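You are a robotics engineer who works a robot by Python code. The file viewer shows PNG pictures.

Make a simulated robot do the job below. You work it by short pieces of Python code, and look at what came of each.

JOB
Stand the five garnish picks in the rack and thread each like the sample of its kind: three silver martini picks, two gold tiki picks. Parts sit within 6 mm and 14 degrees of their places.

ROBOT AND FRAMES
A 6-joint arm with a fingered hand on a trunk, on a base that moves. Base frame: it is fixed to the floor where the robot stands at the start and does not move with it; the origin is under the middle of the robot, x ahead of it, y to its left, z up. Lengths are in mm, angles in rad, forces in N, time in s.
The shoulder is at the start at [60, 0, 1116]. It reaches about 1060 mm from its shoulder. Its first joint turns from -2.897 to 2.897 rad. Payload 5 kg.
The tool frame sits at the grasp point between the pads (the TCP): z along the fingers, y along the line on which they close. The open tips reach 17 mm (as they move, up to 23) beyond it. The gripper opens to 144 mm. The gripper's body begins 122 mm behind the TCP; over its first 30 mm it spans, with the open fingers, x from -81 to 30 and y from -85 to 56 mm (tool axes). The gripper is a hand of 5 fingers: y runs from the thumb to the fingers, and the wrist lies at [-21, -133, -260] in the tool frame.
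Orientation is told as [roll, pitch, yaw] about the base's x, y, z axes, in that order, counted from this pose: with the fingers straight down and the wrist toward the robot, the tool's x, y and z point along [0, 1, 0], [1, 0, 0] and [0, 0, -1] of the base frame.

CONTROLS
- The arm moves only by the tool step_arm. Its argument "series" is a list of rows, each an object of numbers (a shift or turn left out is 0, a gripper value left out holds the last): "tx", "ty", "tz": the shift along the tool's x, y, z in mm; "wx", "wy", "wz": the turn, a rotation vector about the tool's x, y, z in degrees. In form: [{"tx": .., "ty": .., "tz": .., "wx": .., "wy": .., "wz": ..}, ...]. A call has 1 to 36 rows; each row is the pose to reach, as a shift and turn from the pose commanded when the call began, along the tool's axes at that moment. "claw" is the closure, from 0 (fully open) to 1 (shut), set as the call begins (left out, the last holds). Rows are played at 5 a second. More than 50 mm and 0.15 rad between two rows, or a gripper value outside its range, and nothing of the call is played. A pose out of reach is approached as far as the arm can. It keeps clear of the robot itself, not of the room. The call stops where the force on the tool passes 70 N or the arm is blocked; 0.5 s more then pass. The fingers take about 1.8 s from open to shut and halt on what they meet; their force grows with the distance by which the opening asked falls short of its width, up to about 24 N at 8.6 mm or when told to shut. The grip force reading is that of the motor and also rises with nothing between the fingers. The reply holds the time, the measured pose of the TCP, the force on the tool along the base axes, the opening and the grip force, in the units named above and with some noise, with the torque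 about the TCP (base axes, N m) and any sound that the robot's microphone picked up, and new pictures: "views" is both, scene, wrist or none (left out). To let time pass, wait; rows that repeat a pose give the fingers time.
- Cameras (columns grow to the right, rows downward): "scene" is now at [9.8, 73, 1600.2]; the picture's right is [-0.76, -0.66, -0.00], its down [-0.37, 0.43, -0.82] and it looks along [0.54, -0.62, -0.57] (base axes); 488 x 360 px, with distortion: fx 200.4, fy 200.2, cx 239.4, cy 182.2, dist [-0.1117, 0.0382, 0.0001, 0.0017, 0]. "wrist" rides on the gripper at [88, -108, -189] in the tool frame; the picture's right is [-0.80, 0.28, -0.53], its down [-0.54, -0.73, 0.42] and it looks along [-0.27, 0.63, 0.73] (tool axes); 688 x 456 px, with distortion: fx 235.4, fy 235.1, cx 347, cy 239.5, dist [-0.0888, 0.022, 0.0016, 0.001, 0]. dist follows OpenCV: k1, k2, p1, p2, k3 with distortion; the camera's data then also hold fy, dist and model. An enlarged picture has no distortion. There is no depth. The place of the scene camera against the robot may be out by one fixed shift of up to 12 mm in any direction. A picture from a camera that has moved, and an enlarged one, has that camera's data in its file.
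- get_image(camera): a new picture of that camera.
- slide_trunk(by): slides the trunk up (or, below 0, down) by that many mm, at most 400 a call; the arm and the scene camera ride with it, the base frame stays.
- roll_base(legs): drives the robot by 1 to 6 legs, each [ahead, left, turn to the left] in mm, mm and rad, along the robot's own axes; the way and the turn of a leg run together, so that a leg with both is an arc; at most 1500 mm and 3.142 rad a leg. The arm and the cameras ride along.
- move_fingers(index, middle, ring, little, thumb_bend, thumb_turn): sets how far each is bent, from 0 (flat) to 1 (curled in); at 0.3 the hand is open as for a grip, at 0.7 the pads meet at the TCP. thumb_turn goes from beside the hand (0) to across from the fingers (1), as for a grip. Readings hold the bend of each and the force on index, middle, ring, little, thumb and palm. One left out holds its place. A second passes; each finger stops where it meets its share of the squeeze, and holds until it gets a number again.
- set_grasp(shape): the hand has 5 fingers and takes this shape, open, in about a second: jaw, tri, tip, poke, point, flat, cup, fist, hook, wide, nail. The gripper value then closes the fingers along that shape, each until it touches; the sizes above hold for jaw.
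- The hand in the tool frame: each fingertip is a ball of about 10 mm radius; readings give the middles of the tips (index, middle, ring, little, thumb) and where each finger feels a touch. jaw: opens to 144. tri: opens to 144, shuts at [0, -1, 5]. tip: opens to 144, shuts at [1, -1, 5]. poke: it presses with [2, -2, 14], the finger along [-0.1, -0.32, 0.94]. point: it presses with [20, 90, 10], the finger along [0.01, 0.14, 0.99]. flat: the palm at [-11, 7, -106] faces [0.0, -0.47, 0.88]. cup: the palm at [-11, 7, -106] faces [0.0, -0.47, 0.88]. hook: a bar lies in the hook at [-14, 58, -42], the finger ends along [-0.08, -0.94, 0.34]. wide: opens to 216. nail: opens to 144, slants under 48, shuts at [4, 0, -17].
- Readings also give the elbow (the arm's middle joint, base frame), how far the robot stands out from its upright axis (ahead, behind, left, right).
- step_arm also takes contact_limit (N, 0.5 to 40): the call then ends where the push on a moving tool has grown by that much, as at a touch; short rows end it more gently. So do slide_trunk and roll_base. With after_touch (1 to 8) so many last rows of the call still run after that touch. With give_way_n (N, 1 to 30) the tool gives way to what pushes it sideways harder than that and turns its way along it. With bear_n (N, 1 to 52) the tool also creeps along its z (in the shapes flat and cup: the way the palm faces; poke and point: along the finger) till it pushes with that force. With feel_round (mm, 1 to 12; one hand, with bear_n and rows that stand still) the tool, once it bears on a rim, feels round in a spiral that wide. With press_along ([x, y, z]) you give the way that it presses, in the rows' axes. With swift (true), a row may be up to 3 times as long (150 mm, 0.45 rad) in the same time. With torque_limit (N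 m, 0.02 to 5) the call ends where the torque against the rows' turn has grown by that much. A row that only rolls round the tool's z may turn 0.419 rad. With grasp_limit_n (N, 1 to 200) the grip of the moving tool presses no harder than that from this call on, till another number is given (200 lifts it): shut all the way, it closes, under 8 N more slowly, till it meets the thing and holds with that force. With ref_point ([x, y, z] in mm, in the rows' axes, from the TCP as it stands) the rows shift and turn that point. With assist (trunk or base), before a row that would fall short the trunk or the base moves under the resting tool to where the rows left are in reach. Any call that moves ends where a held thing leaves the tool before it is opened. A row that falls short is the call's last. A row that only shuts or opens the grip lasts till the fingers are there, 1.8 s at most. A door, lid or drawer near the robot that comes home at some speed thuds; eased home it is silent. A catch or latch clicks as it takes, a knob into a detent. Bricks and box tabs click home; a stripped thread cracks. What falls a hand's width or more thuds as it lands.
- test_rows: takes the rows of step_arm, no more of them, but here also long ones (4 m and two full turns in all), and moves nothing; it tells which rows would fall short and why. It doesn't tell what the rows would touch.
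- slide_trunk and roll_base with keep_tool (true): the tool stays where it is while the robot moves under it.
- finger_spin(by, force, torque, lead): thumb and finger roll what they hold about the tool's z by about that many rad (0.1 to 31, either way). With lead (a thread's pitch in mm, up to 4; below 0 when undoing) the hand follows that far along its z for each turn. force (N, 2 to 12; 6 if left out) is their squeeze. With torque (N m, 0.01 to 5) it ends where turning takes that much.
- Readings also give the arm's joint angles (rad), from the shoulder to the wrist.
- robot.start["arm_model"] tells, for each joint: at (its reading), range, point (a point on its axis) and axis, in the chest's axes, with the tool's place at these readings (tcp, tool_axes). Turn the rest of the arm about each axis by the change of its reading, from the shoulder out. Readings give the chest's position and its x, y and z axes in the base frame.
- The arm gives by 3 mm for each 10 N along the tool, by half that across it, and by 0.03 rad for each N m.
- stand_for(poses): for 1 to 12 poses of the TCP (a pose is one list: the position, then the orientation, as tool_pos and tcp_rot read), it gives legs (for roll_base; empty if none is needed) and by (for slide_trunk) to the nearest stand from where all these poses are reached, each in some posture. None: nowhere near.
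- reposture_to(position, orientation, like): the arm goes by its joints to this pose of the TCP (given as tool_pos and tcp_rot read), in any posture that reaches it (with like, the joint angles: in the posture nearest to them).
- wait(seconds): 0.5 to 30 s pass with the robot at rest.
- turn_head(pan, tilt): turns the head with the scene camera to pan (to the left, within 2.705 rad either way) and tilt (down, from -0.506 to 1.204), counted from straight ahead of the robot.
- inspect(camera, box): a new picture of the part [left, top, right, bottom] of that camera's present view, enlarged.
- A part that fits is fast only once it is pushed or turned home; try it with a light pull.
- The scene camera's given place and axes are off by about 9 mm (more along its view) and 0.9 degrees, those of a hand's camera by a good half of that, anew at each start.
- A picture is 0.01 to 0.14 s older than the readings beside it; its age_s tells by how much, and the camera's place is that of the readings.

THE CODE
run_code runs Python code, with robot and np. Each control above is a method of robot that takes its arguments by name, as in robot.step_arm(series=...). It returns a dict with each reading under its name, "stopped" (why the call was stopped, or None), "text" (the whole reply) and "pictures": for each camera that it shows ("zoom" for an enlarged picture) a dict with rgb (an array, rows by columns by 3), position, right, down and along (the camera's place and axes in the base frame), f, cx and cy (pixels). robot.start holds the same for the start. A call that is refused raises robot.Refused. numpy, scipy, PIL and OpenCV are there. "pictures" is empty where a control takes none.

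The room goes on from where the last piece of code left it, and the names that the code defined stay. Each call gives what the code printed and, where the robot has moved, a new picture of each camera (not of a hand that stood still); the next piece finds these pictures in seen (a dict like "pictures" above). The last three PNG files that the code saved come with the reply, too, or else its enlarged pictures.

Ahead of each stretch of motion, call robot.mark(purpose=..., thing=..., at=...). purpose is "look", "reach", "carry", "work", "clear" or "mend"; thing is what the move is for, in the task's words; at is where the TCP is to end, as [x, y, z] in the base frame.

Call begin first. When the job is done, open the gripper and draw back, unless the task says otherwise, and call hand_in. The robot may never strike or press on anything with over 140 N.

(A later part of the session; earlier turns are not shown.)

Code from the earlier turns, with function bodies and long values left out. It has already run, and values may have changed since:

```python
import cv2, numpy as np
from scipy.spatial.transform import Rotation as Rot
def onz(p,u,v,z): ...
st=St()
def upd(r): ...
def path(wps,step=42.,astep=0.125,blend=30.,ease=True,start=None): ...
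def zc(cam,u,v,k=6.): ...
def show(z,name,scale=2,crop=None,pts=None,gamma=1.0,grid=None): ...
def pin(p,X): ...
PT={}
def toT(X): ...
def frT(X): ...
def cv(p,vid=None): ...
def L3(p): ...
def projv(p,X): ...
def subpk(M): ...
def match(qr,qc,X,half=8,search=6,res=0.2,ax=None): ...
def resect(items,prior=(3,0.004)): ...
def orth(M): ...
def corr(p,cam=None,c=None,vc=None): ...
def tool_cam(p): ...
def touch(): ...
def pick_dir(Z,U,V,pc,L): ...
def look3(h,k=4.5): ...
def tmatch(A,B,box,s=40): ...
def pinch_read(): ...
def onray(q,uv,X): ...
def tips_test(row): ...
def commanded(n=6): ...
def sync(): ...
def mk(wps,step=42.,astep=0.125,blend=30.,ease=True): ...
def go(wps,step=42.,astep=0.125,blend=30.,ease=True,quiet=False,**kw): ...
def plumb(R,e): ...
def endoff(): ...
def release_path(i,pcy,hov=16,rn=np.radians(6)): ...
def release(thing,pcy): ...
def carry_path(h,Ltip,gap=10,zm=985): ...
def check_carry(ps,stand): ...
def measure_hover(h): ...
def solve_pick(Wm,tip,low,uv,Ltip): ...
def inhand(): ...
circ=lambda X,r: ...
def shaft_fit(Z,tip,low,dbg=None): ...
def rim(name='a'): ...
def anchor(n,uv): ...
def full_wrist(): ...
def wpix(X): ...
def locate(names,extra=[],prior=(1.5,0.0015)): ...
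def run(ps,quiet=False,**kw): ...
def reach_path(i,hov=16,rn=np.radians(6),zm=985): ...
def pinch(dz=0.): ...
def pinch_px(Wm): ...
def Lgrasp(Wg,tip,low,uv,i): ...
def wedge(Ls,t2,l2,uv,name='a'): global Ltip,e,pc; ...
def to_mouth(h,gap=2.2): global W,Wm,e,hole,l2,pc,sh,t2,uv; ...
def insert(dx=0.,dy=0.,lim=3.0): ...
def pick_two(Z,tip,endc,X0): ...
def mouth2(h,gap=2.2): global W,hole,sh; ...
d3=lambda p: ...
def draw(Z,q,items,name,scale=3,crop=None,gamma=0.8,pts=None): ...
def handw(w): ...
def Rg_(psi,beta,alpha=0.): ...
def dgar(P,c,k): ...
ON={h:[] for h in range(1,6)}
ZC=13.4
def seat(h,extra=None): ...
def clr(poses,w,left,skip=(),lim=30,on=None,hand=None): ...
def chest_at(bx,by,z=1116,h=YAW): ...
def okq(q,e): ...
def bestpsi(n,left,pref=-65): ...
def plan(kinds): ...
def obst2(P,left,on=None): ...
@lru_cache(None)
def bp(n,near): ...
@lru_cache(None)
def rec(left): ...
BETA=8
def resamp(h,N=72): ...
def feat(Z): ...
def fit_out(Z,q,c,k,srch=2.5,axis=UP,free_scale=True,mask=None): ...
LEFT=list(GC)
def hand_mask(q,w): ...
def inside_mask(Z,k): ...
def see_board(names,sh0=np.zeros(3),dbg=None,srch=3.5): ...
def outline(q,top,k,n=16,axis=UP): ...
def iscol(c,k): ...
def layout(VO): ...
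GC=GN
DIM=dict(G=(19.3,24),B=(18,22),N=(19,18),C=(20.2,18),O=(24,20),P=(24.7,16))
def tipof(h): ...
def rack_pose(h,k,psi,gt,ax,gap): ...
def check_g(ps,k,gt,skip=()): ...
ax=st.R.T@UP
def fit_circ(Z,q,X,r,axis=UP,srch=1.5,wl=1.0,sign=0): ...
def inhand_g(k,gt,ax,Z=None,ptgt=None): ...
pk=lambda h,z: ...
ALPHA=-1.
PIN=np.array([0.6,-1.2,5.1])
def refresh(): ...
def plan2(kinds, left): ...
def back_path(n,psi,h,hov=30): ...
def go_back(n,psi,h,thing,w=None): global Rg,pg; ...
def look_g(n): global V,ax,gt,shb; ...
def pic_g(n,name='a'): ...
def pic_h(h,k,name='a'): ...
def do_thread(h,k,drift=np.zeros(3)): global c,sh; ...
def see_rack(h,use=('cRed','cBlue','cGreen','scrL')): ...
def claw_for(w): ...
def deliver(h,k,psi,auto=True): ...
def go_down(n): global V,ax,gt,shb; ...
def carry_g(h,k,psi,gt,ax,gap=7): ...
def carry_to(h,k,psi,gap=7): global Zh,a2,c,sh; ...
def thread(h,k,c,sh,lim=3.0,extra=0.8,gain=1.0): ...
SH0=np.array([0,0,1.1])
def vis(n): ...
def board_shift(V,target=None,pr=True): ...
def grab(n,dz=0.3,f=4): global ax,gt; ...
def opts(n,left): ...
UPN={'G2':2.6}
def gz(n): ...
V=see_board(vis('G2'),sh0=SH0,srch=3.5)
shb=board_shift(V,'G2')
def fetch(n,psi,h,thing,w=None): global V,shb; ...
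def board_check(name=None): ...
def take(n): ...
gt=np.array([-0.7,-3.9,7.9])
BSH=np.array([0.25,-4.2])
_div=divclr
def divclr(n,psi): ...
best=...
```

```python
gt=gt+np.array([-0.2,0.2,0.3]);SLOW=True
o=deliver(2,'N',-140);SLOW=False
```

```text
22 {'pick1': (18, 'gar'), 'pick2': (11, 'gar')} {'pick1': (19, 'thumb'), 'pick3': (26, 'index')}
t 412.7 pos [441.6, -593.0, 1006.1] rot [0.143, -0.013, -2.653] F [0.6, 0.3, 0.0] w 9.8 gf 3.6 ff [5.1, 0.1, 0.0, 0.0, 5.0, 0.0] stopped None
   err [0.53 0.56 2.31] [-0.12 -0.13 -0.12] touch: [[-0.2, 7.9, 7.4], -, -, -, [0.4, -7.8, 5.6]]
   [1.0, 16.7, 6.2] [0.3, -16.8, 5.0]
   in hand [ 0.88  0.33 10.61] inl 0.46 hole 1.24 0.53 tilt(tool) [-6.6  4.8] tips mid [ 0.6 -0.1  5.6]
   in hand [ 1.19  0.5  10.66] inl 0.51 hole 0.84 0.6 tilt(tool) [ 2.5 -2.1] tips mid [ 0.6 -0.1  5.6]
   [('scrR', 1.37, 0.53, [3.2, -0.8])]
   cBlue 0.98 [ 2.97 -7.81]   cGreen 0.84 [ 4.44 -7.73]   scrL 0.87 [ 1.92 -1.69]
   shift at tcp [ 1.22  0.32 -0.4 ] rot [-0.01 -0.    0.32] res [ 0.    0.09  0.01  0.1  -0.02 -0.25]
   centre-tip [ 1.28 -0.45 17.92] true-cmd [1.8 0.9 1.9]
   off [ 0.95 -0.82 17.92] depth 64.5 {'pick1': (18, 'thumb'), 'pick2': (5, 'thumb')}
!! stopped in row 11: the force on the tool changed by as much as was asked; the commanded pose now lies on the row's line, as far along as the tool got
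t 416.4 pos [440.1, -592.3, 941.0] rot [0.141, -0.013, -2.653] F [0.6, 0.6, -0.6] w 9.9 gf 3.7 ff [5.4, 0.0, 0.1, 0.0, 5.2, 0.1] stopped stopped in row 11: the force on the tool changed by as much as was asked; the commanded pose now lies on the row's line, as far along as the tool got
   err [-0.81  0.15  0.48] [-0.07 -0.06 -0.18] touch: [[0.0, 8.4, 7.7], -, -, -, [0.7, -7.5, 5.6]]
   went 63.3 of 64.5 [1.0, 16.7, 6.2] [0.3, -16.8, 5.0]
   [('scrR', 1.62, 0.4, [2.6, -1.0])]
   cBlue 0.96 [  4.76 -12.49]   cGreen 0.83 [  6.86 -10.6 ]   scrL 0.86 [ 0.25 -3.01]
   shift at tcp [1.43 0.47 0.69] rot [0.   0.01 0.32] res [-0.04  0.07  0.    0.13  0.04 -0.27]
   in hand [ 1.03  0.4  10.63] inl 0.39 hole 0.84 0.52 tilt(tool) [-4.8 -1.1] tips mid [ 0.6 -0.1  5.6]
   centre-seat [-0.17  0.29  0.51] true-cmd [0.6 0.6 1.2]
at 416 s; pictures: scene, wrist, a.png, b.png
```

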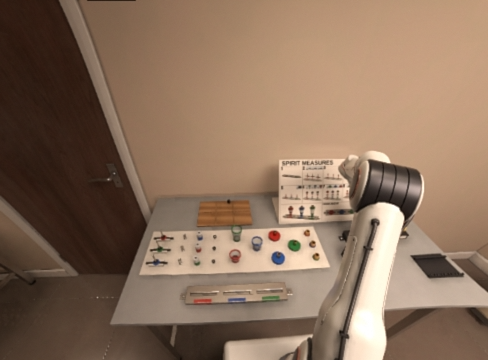

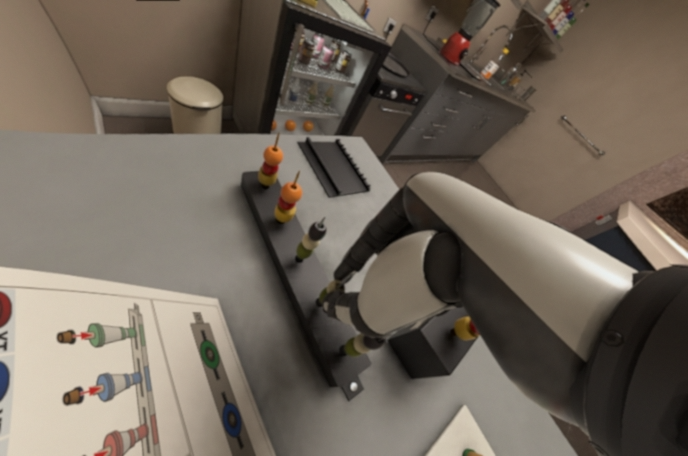

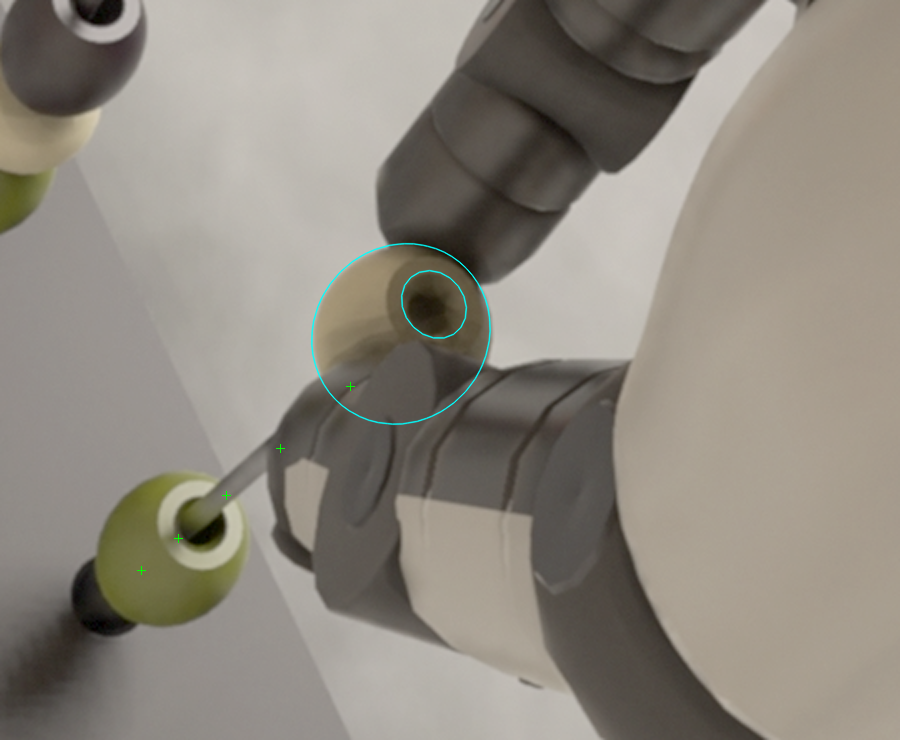

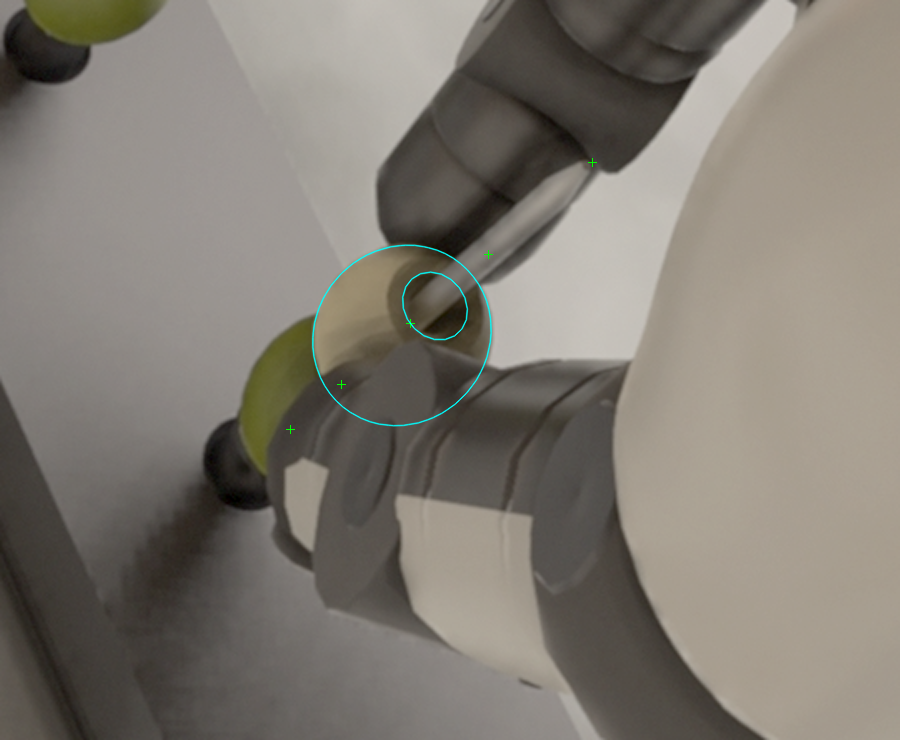

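```python
UPN['B2']=1.9
if board_check():
    ON[2].append('N');fetch('B2',-62,2,'cream onion',w=26.5)
```

```text
board {'B2': ([-0.8, 1.6], 0.8, True)}
   17 {'B2': (21, 'thumb'), 'wall': (26, 'index')}
t 423.4 pos [819.0, -63.4, 921.0] rot [0.14, -0.022, -1.292] F [0.6, 0.6, -0.1] w 24.7 gf 0.1 ff [0.0, 0.0, 0.1, 0.1, 0.0, 0.1] stopped None
   err [ 0.37 -0.36  1.26] [-0.25 -0.09 -0.14] None
   hover {'B2': (0.51, 1.1)}
NOT SEEN AT HOVER
at 423 s; pictures: scene, wrist, a.png
```

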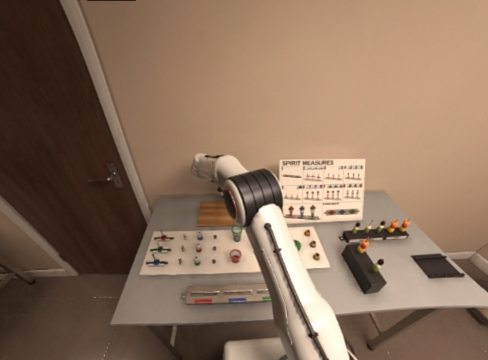

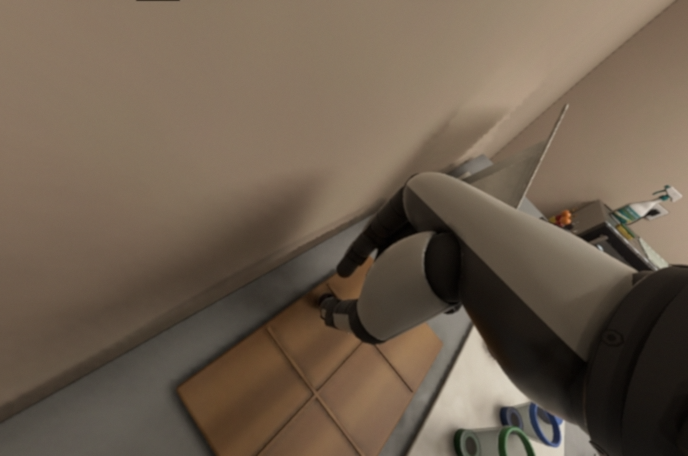

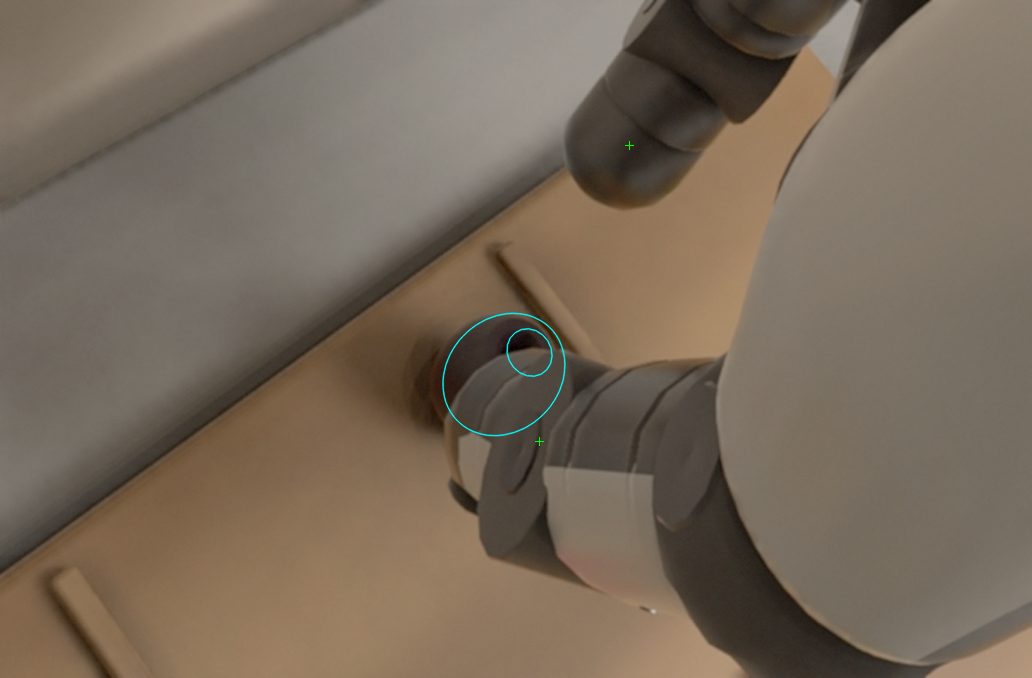

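```python
print(toT(shb))
Zs=[zc('wrist',328,298,6) for i in range(3)];Z=Zs[0];Z['rgb']=np.mean([z['rgb'] for z in Zs],0).astype(np.uint8);q=cv(Z)
X=GC['B2']+SH0+frT([0.5,0,0])
arc=lambda P,Nn,ppm:(Nn[:,1]<0.05)&(Nn[:,0]<0.62)
for i in range(2):
    uv,s,inl=fit_out(Z,q,X,'B',3.0 if i==0 else 1.2,mask=arc,free_scale=False);X=onz(q,*uv,X[2]);print(toT(X-GC['B2']),inl)
draw(Z,q,[(X+[0,0,11],'B')],'a',4,crop=(230,130,460,320),gamma=0.55,pts=Z['_dbg'])
```

```text
[-1.5  -1.62  1.2 ]
[-0.82 -1.05  1.1 ] 0.2777777777777778
[-0.81 -1.07  1.1 ] 0.2777777777777778
at 423 s; pictures: a.png
```

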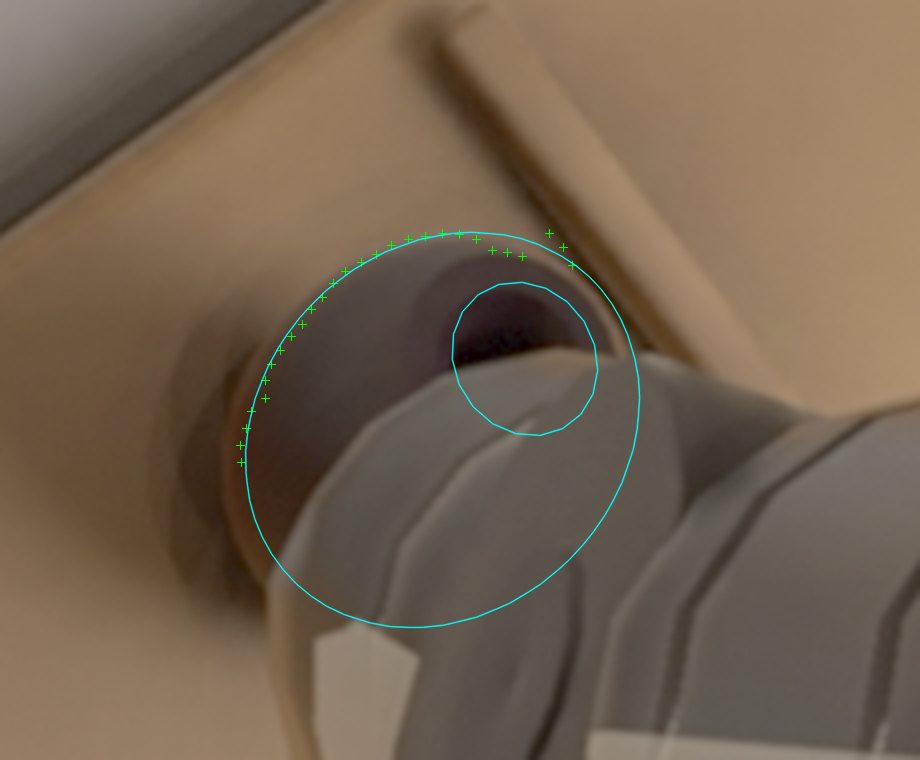

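```python
n='B2';X=onz(q,*(uv+[-4.3,1.0]),X[2]);shb=X-GC[n];print(toT(shb))
R=st.Rc;ft=np.array(st.r['fingertips']);pn=PIN*0.5+(ft[0]+ft[4])/4
tc=toT(st.p-st.pc-shb);tc[:2]=0.5*tc[:2]+0.5*np.array([1.0,0.6]);tc[2]=0.7*tc[2]-0.3*0.8
pg=gz(n)-frT(tc)-R@pn;print(toT(pg-st.pc))
r=run([(pg+[0,0,d],R) for d in (21,14,8,3,0)],contact_limit=2.5)
o,hh=look_g(n);print(V[n][2:]);pic_g(n)
```

```text
[-0.44 -0.21  1.1 ]
[ -1.02   0.48 -30.82]
t 425.1 pos [819.2, -63.3, 887.9] rot [0.14, -0.022, -1.292] F [-0.2, 0.6, 0.6] w 24.7 gf 0.0 ff [0.1, 0.1, 0.0, 0.0, 0.7, 0.0] stopped None
   err [ 1.57 -0.7  -1.02] [-0.25 -0.09 -0.14] touch: [-, -, -, -, [-8.5, -25.7, 17.2]]
   shift [-0.61 -0.06  1.1 ] n 1 {'B2': 0.0}
   garnish [-0.78 -1.98  8.07] off pinch [-0.48 -2.07 -0.11] above 2.9 gap 28.8
(0.6527777777777778, np.float64(1.0482428451591357))
at 425 s; pictures: scene, wrist, a.png
```

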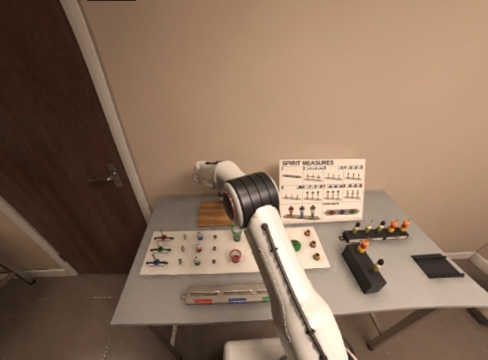

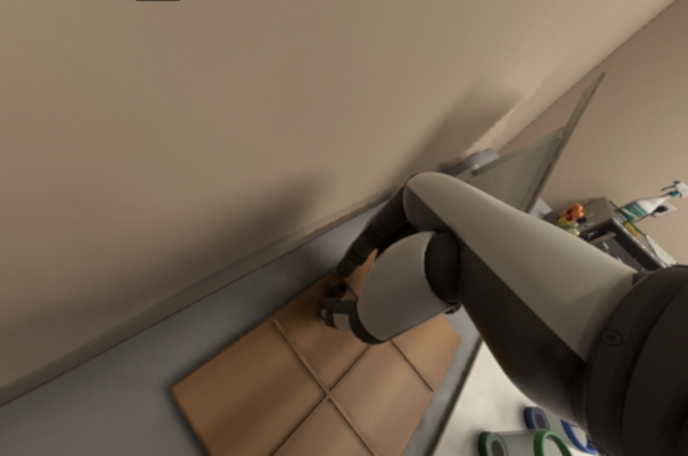

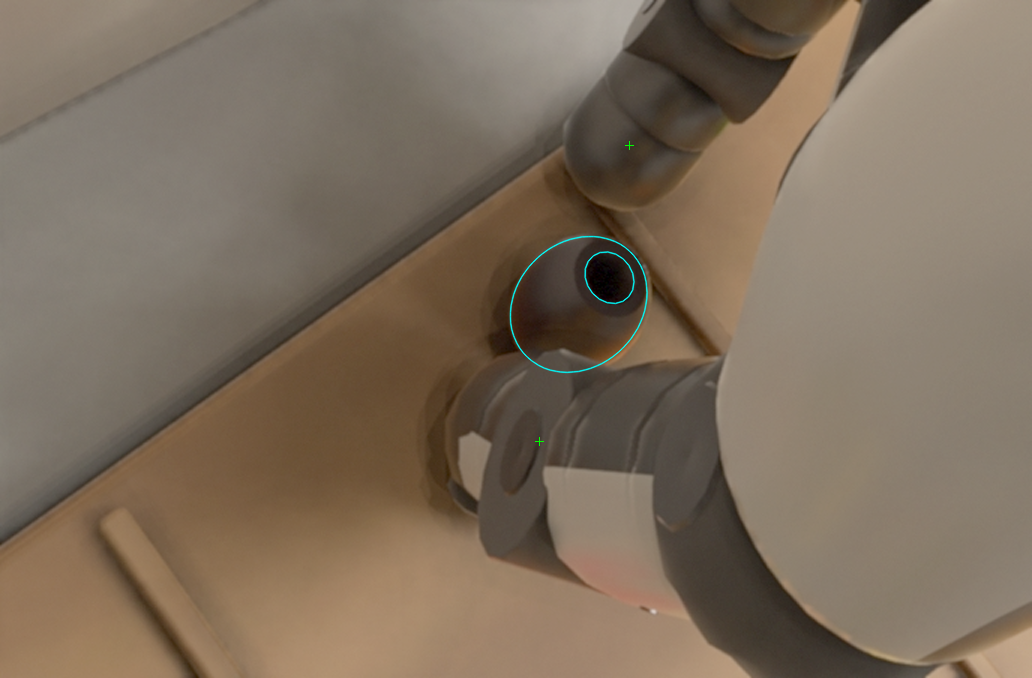

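```python
run([(st.pc+st.Rc@[0,-0.8,0]+[0,0,1.8],st.Rc)]);o,hh=look_g('B2')
if abs(o[0])<2 and abs(o[1])<2.4 and 3.6<hh<6.3: grab('B2',dz=0.0)
else: pic_g('B2')
```

```text
t 425.6 pos [817.8, -61.4, 890.6] rot [0.14, -0.022, -1.292] F [0.6, 0.5, -0.1] w 24.7 gf 0.1 ff [0.0, 0.0, 0.1, 0.1, 0.0, 0.0] stopped None
   err [ 0.19  0.16 -0.1 ] [-0.25 -0.09 -0.14] None
   shift [-1.36 -1.25  1.19] n 1 {'B2': 0.1}
   garnish [-1.55  0.88 10.67] off pinch [-0.88  0.85 -0.11] above 5.5 gap 28.8
t 427.1 pos [817.8, -61.5, 890.7] rot [0.14, -0.022, -1.292] F [-0.1, -0.3, 0.7] w 10.9 gf 3.9 ff [5.0, 0.1, 0.0, 0.0, 5.0, 0.0] stopped None
   err [ 0.21  0.07 -0.  ] [-0.25 -0.09 -0.14] touch: [[1.1, 8.1, 7.4], -, -, -, [-0.5, -7.6, 6.4]]
   [0.8, 16.4, 6.1] [0.2, -17.6, 4.4]
   in hand [-2.32  1.31 10.57] inl 0.5 hole 1.19 0.62 tilt(tool) [-2.2  2.8] tips mid [ 0.5 -0.6  5.2]
at 427 s; pictures: scene, wrist, a.png
```

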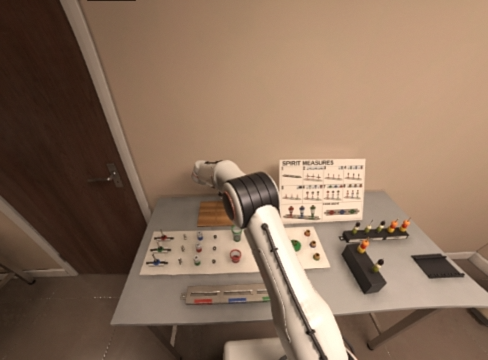

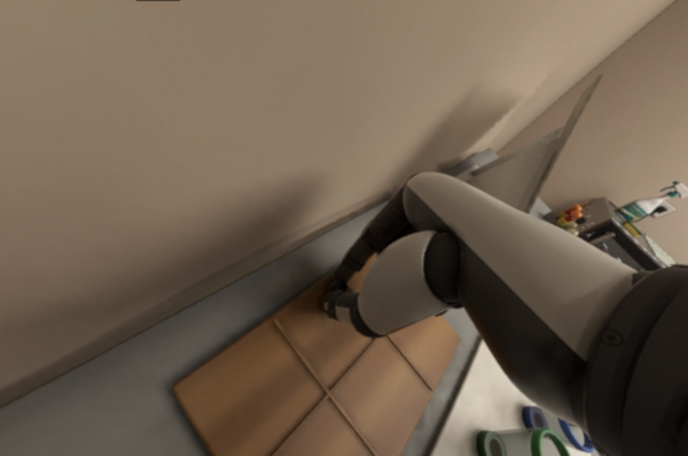

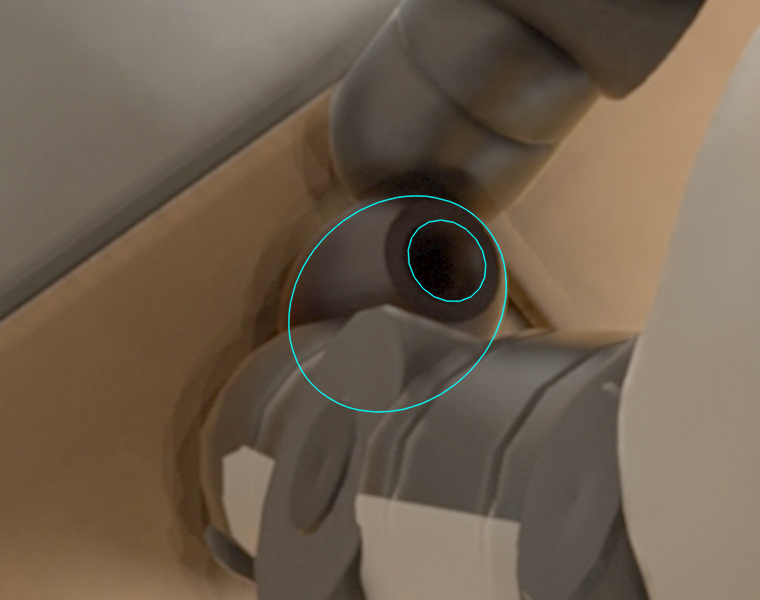

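```python
gt=np.array([-1.7,0.8,10.3]);SLOW=True
o=deliver(2,'B',-134);SLOW=False
```

```text
21 {'pick2': (13, 'gar'), 'pick1': (20, 'gar')} {'pick1': (24, 'thumb'), 'pick3': (24, 'index')}
t 432.5 pos [443.0, -595.0, 1004.1] rot [0.141, -0.028, -2.547] F [0.2, -0.3, -0.6] w 10.9 gf 4.2 ff [4.9, 0.1, 0.0, 0.0, 4.9, 0.0] stopped None
   err [ 0.38  0.25 -1.72] [-0.24  0.25 -0.05] touch: [[1.1, 8.2, 6.8], -, -, -, [-0.1, -7.8, 6.0]]
   [0.8, 16.4, 6.1] [0.2, -17.6, 4.4]
   in hand [-1.34  0.9  10.35] inl 0.61 hole 1.22 0.65 tilt(tool) [-2.   5.6] tips mid [ 0.5 -0.6  5.2]
   in hand [-1.33  0.91 10.35] inl 0.61 hole 1.01 0.83 tilt(tool) [-1.7  0.8] tips mid [ 0.5 -0.6  5.2]
   [('scrR', 1.59, 0.38, [-1.3, -1.4])]
   cBlue 0.99 [ 4.04 -8.59]   cGreen 0.84 [ 5.69 -6.8 ]   scrL 0.87 [ 0.11 -1.16]
   shift at tcp [1.36 0.27 1.02] rot [0.   0.01 0.39] res [-0.06  0.14  0.01  0.06  0.05 -0.29]
   centre-tip [ 1.2  -0.66 17.3 ] true-cmd [ 1.7  0.5 -0.7]
   off [ 0.88 -0.74 17.3 ] depth 43.9 {'pick2': (5, 'thumb')}
t 435.1 pos [441.8, -593.2, 961.0] rot [0.142, -0.025, -2.548] F [0.1, 0.6, 0.0] w 9.8 gf 4.1 ff [4.4, 0.0, 0.0, 0.0, 4.6, 0.0] stopped None
   err [-0.28  1.02 -0.12] [-0.19  0.08 -0.1 ] touch: [[1.4, 7.6, 7.1], -, -, -, [-0.1, -7.6, 6.2]]
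   went 44.7 of 43.9 [0.8, 16.4, 6.1] [0.7, -17.3, 3.9]
   [('scrR', 1.36, 0.38, [4.3, -0.7])]
   cBlue 0.98 [ 7.17 -8.11]   cGreen 0.83 [ 9.08 -6.1 ]   scrL 0.86 [1.39 0.26]
   shift at tcp [ 1.69 -0.27  1.09] rot [-0.    0.01  0.42] res [-0.07  0.07 -0.01  0.11  0.07 -0.26]
   in hand [-0.73  0.4  10.43] inl 0.53 hole 1.12 0.55 tilt(tool) [-8.8 -2.2] tips mid [ 0.8 -0.5  5. ]
   centre-seat [0.81 0.28 0.87] true-cmd [1.4 0.7 1. ]
at 435 s; pictures: scene, wrist, a.png, b.png
```

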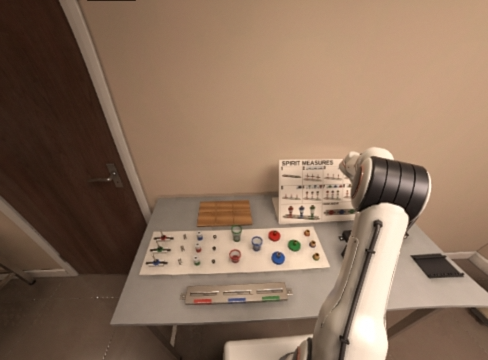

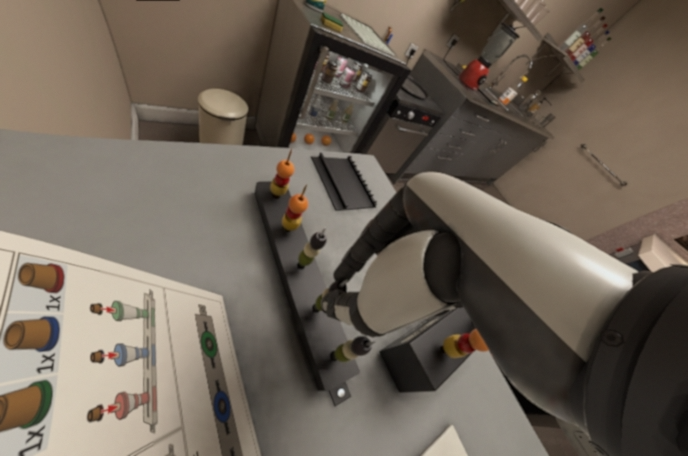

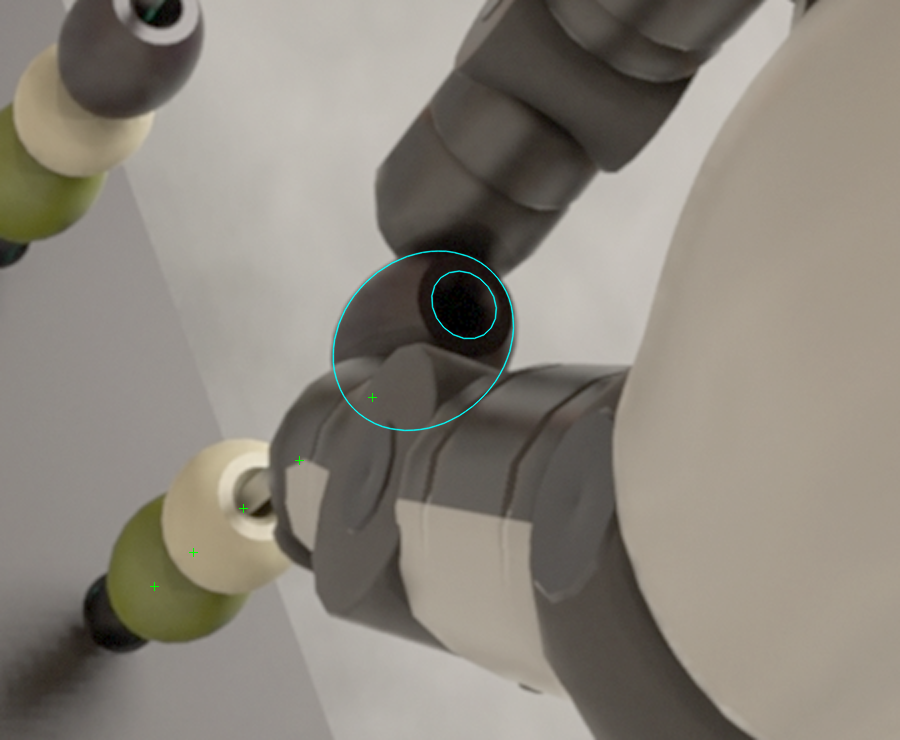

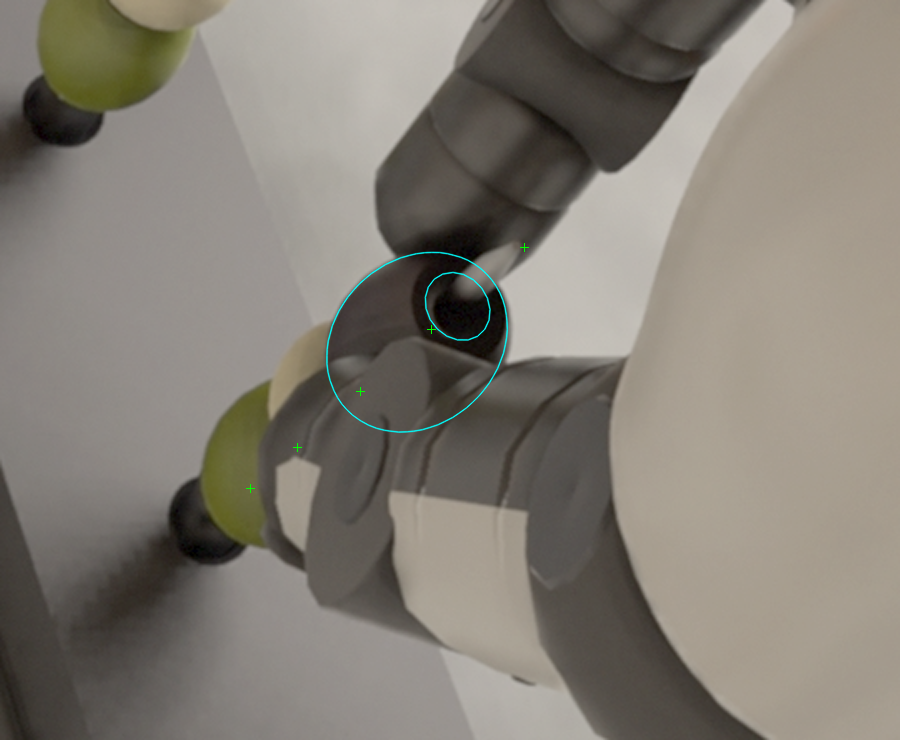

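```python
ON[2].append('B')
p0,R0=st.pc,st.Rc;up=[(p0,R0),(p0,R0),(p0+[0,0,5],R0),(p0+[0,0,25],R0),(p0+[0,0,50],R0)]
R2=Rg_(-100,BETA,ALPHA);p2=frT([520,-110,1110])
ps=path([(p0+[0,0,85]+frT([0,20,0]),R0),(p2,R2)],45,0.12,30,False,start=up[-1]);ps=ps[:-1]+[(ps[-2][0]*0.3+p2*0.7,R2),ps[-1]]
print(clr(ps,60,[],lim=60))
robot.mark(purpose='clear',thing='black olive',at=L3(p2))
r=run(up,claw=claw_for(28),quiet=True)
r=run(ps,claw=0.5)
S4=zc('scene',372,235,6);q=cv(S4);show(S4,'a',3,gamma=0.8)
its=[]
for h in range(1,6):
    z=ZC
    for k in ON[h]: z+=DIM[k][1];its.append((PT[f'h{h}']+[0,0,z],k))
draw(S4,q,its,'b',3,pts=[pin(q,tipof(h)) for h in range(1,6)]+[pin(q,PT[m]) for m in ('martTip','tikiTip')])
S6=zc('scene',260,240,1.6);show(S6,'c',3,gamma=0.8)
```

```text
{'pick1': (56, 'thumb'), 'pick2': (56, 'index')}
t 440.5 pos [485.2, -213.4, 1110.9] rot [0.142, -0.015, -1.959] F [-0.1, 0.5, 0.5] w 68.1 gf 0.1 ff [0.0, 0.1, 0.0, 0.1, 0.0, 0.0] stopped None
   err [-1.52 -0.16  0.9 ] [   7.69   -7.37 -145.86] None
at 441 s; pictures: scene, wrist, a.png, b.png, c.png
```

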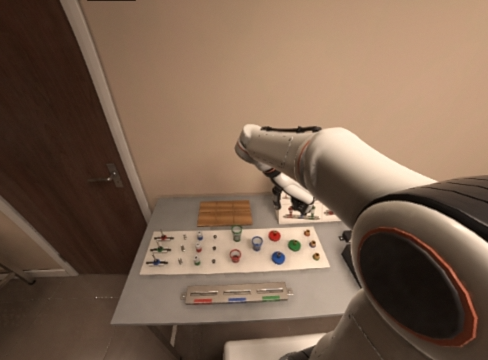

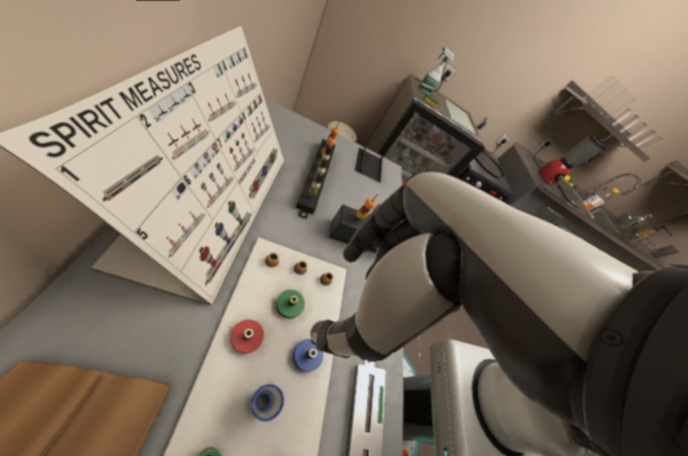

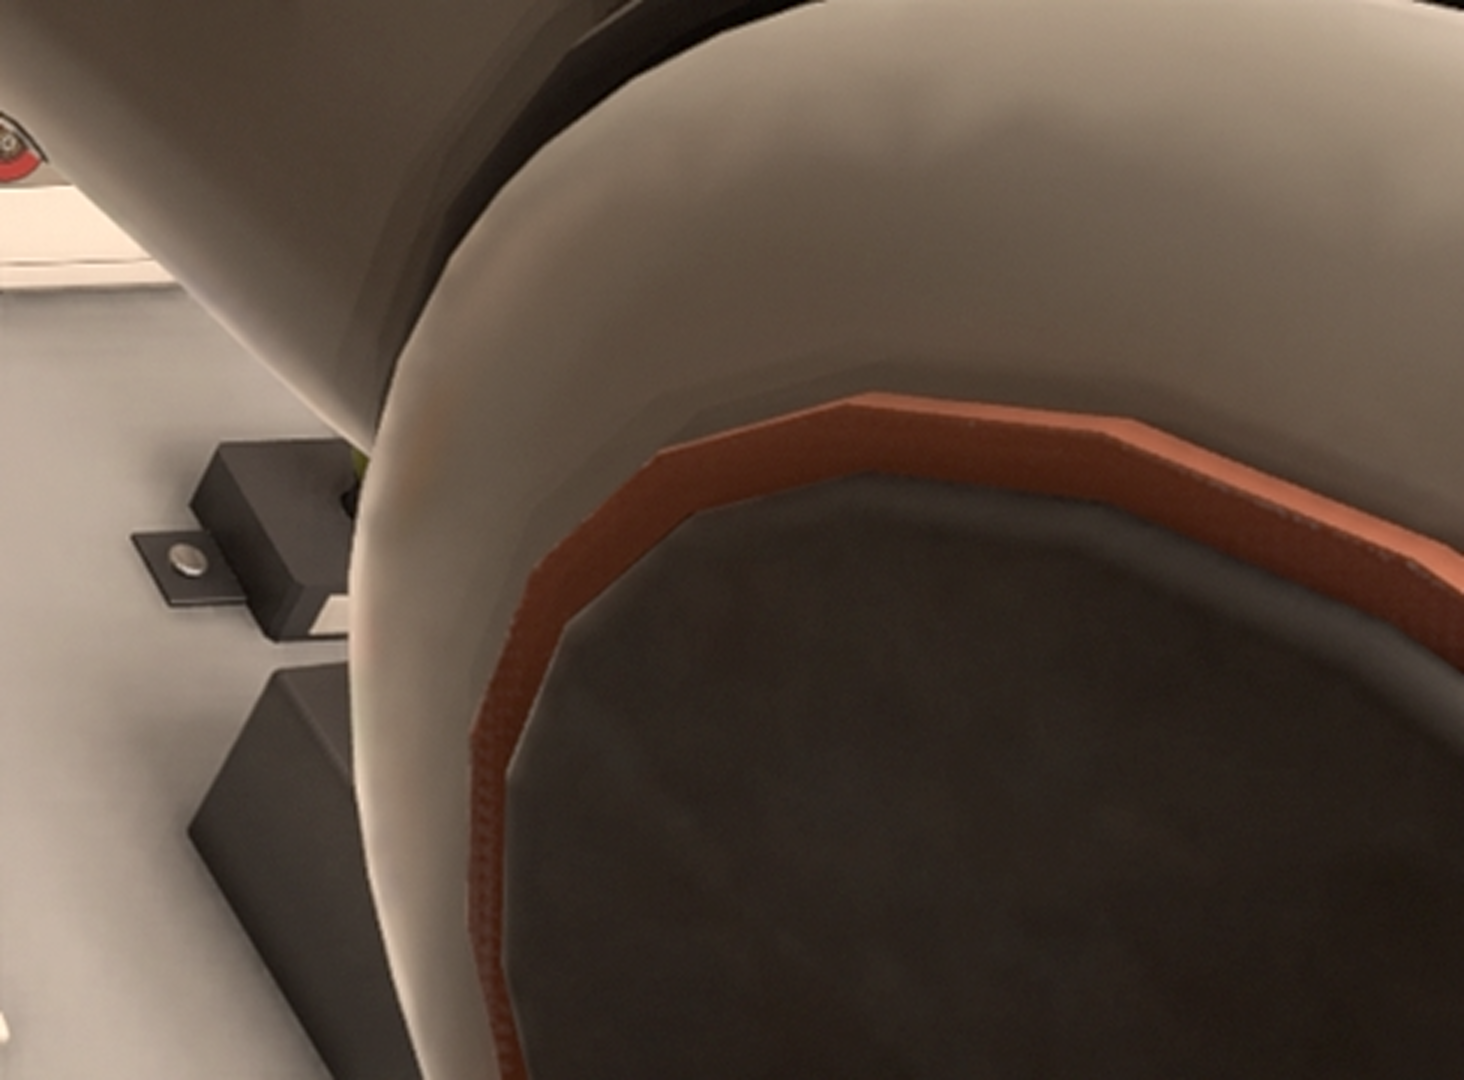

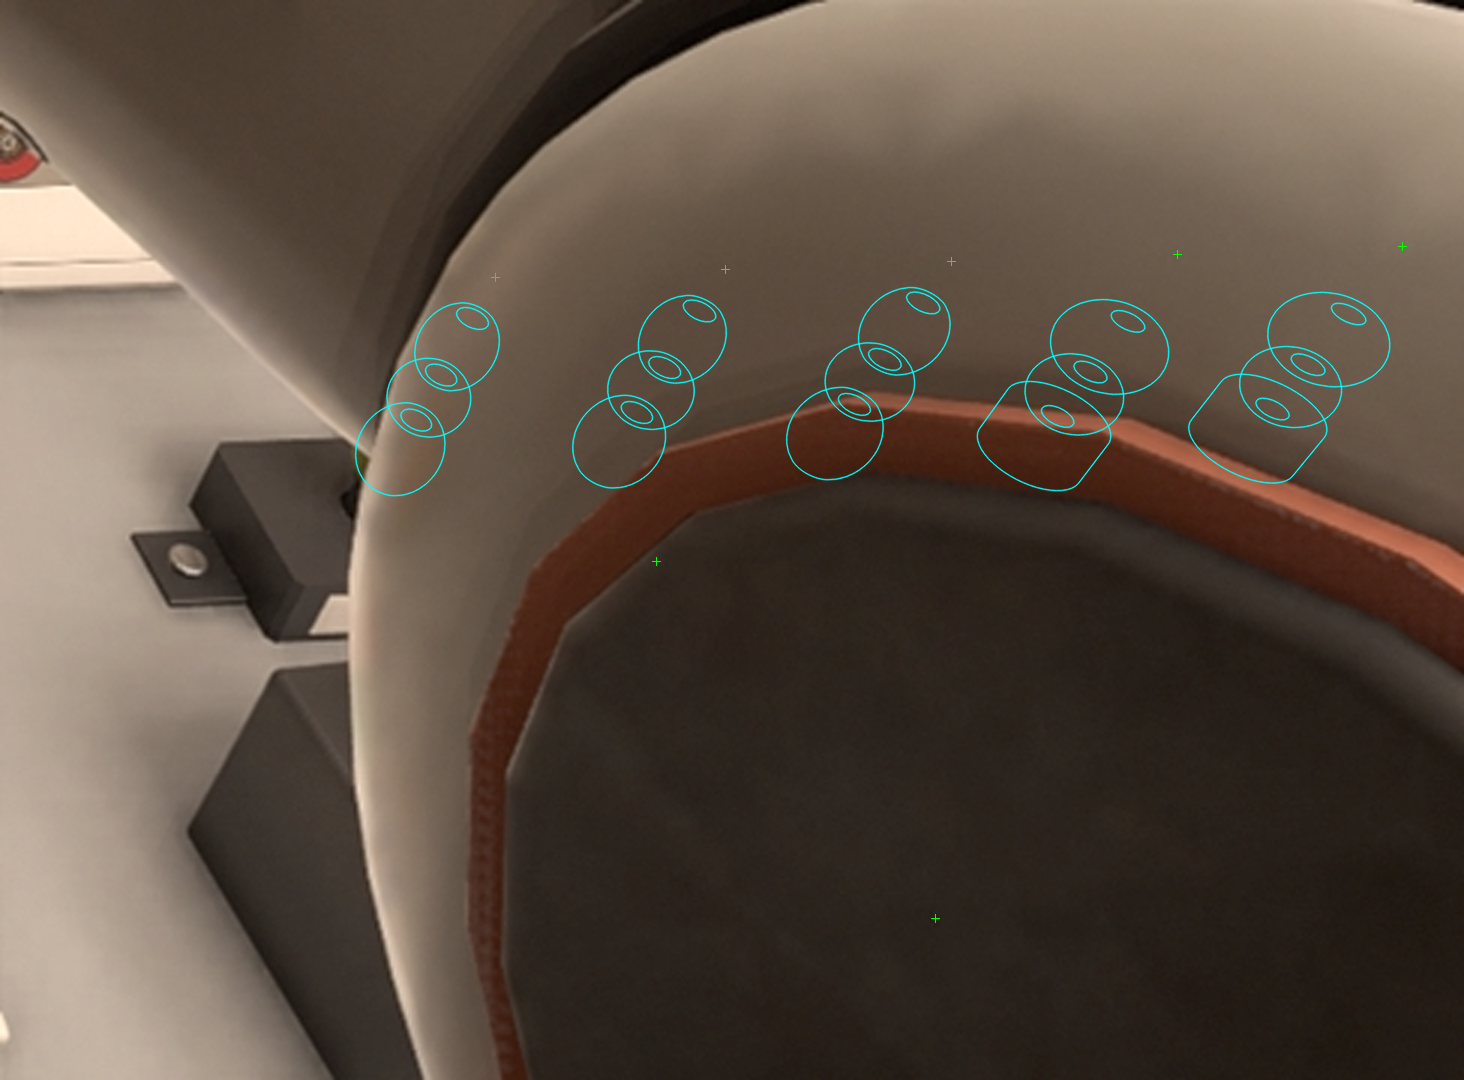

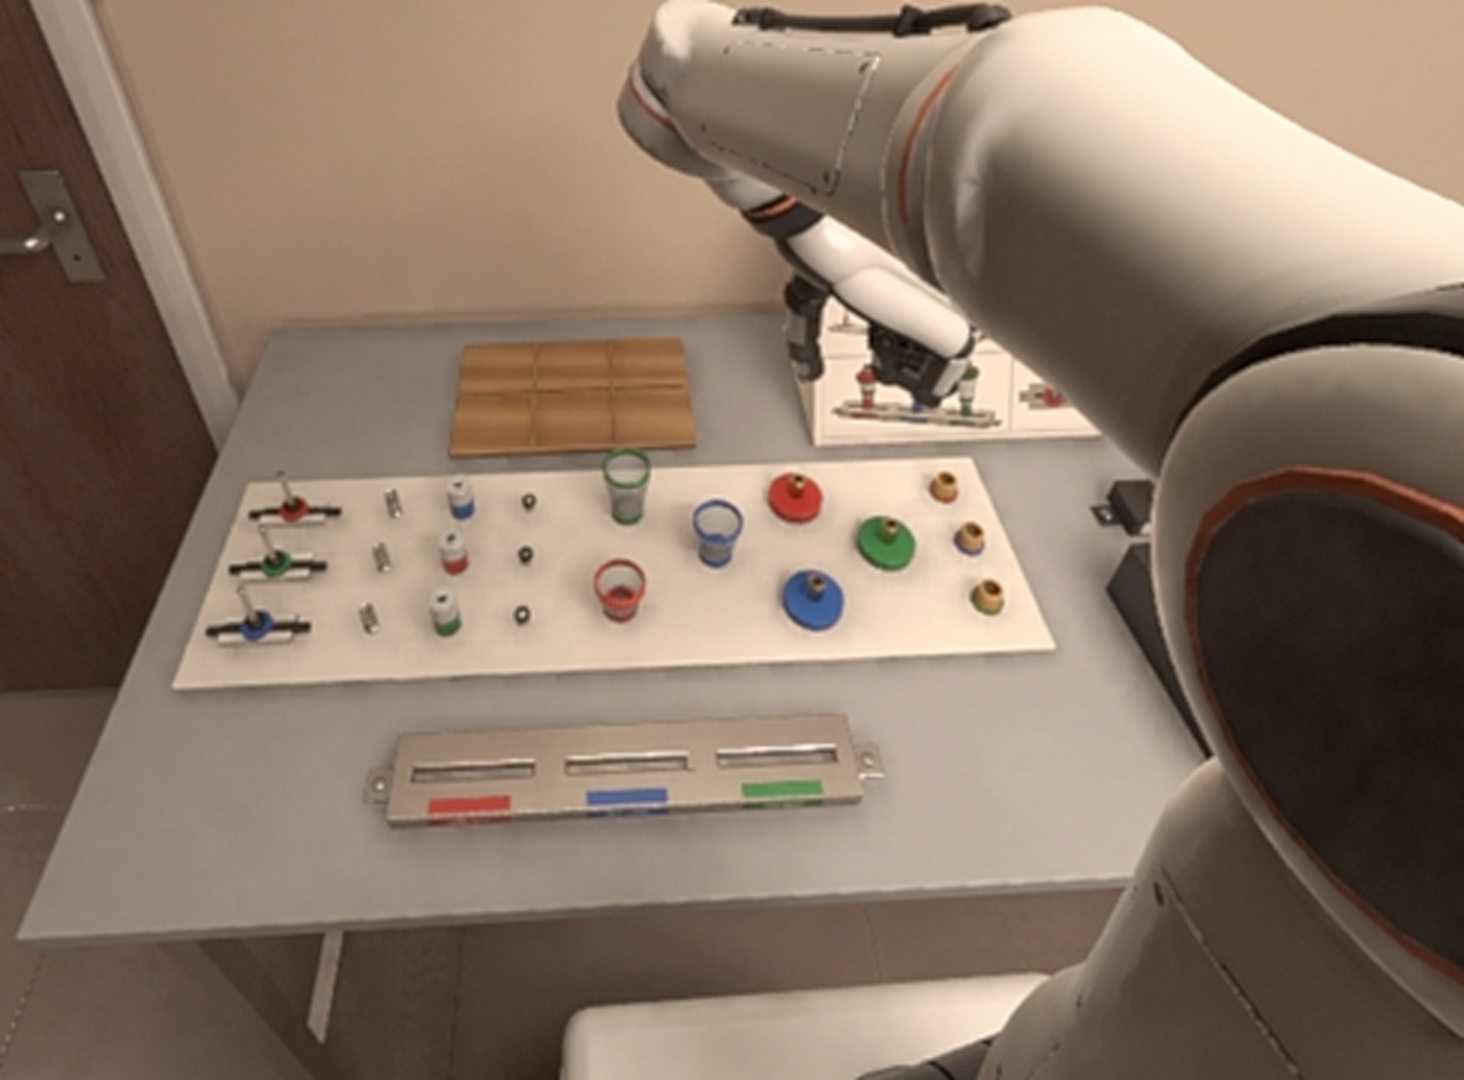

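```python
R0=np.array([[0,1,0],[1,0,0],[0,0,-1.]]).T;upd(st.r);print(np.degrees(Rot.from_matrix(st.R@st.Rc.T).as_rotvec()))
Zs=[zc('wrist',322,172,4.5) for i in range(3)];Z=Zs[0];Z['rgb']=np.mean([z['rgb'] for z in Zs],0).astype(np.uint8);q=cv(Z)
show(Z,'a',3,crop=(230,0,470,456),gamma=0.7)
draw(Z,q,its,'b',3,crop=(230,0,470,456),gamma=0.7,pts=[pin(q,tipof(h)) for h in range(1,6)]+[pin(q,PT['scrL'])])
Z2=zc('wrist',322,178,6);show(Z2,'c',2,gamma=0.7)
```

```text
[ 0.07 -0.17 -0.36]
at 441 s; pictures: a.png, b.png, c.png
```

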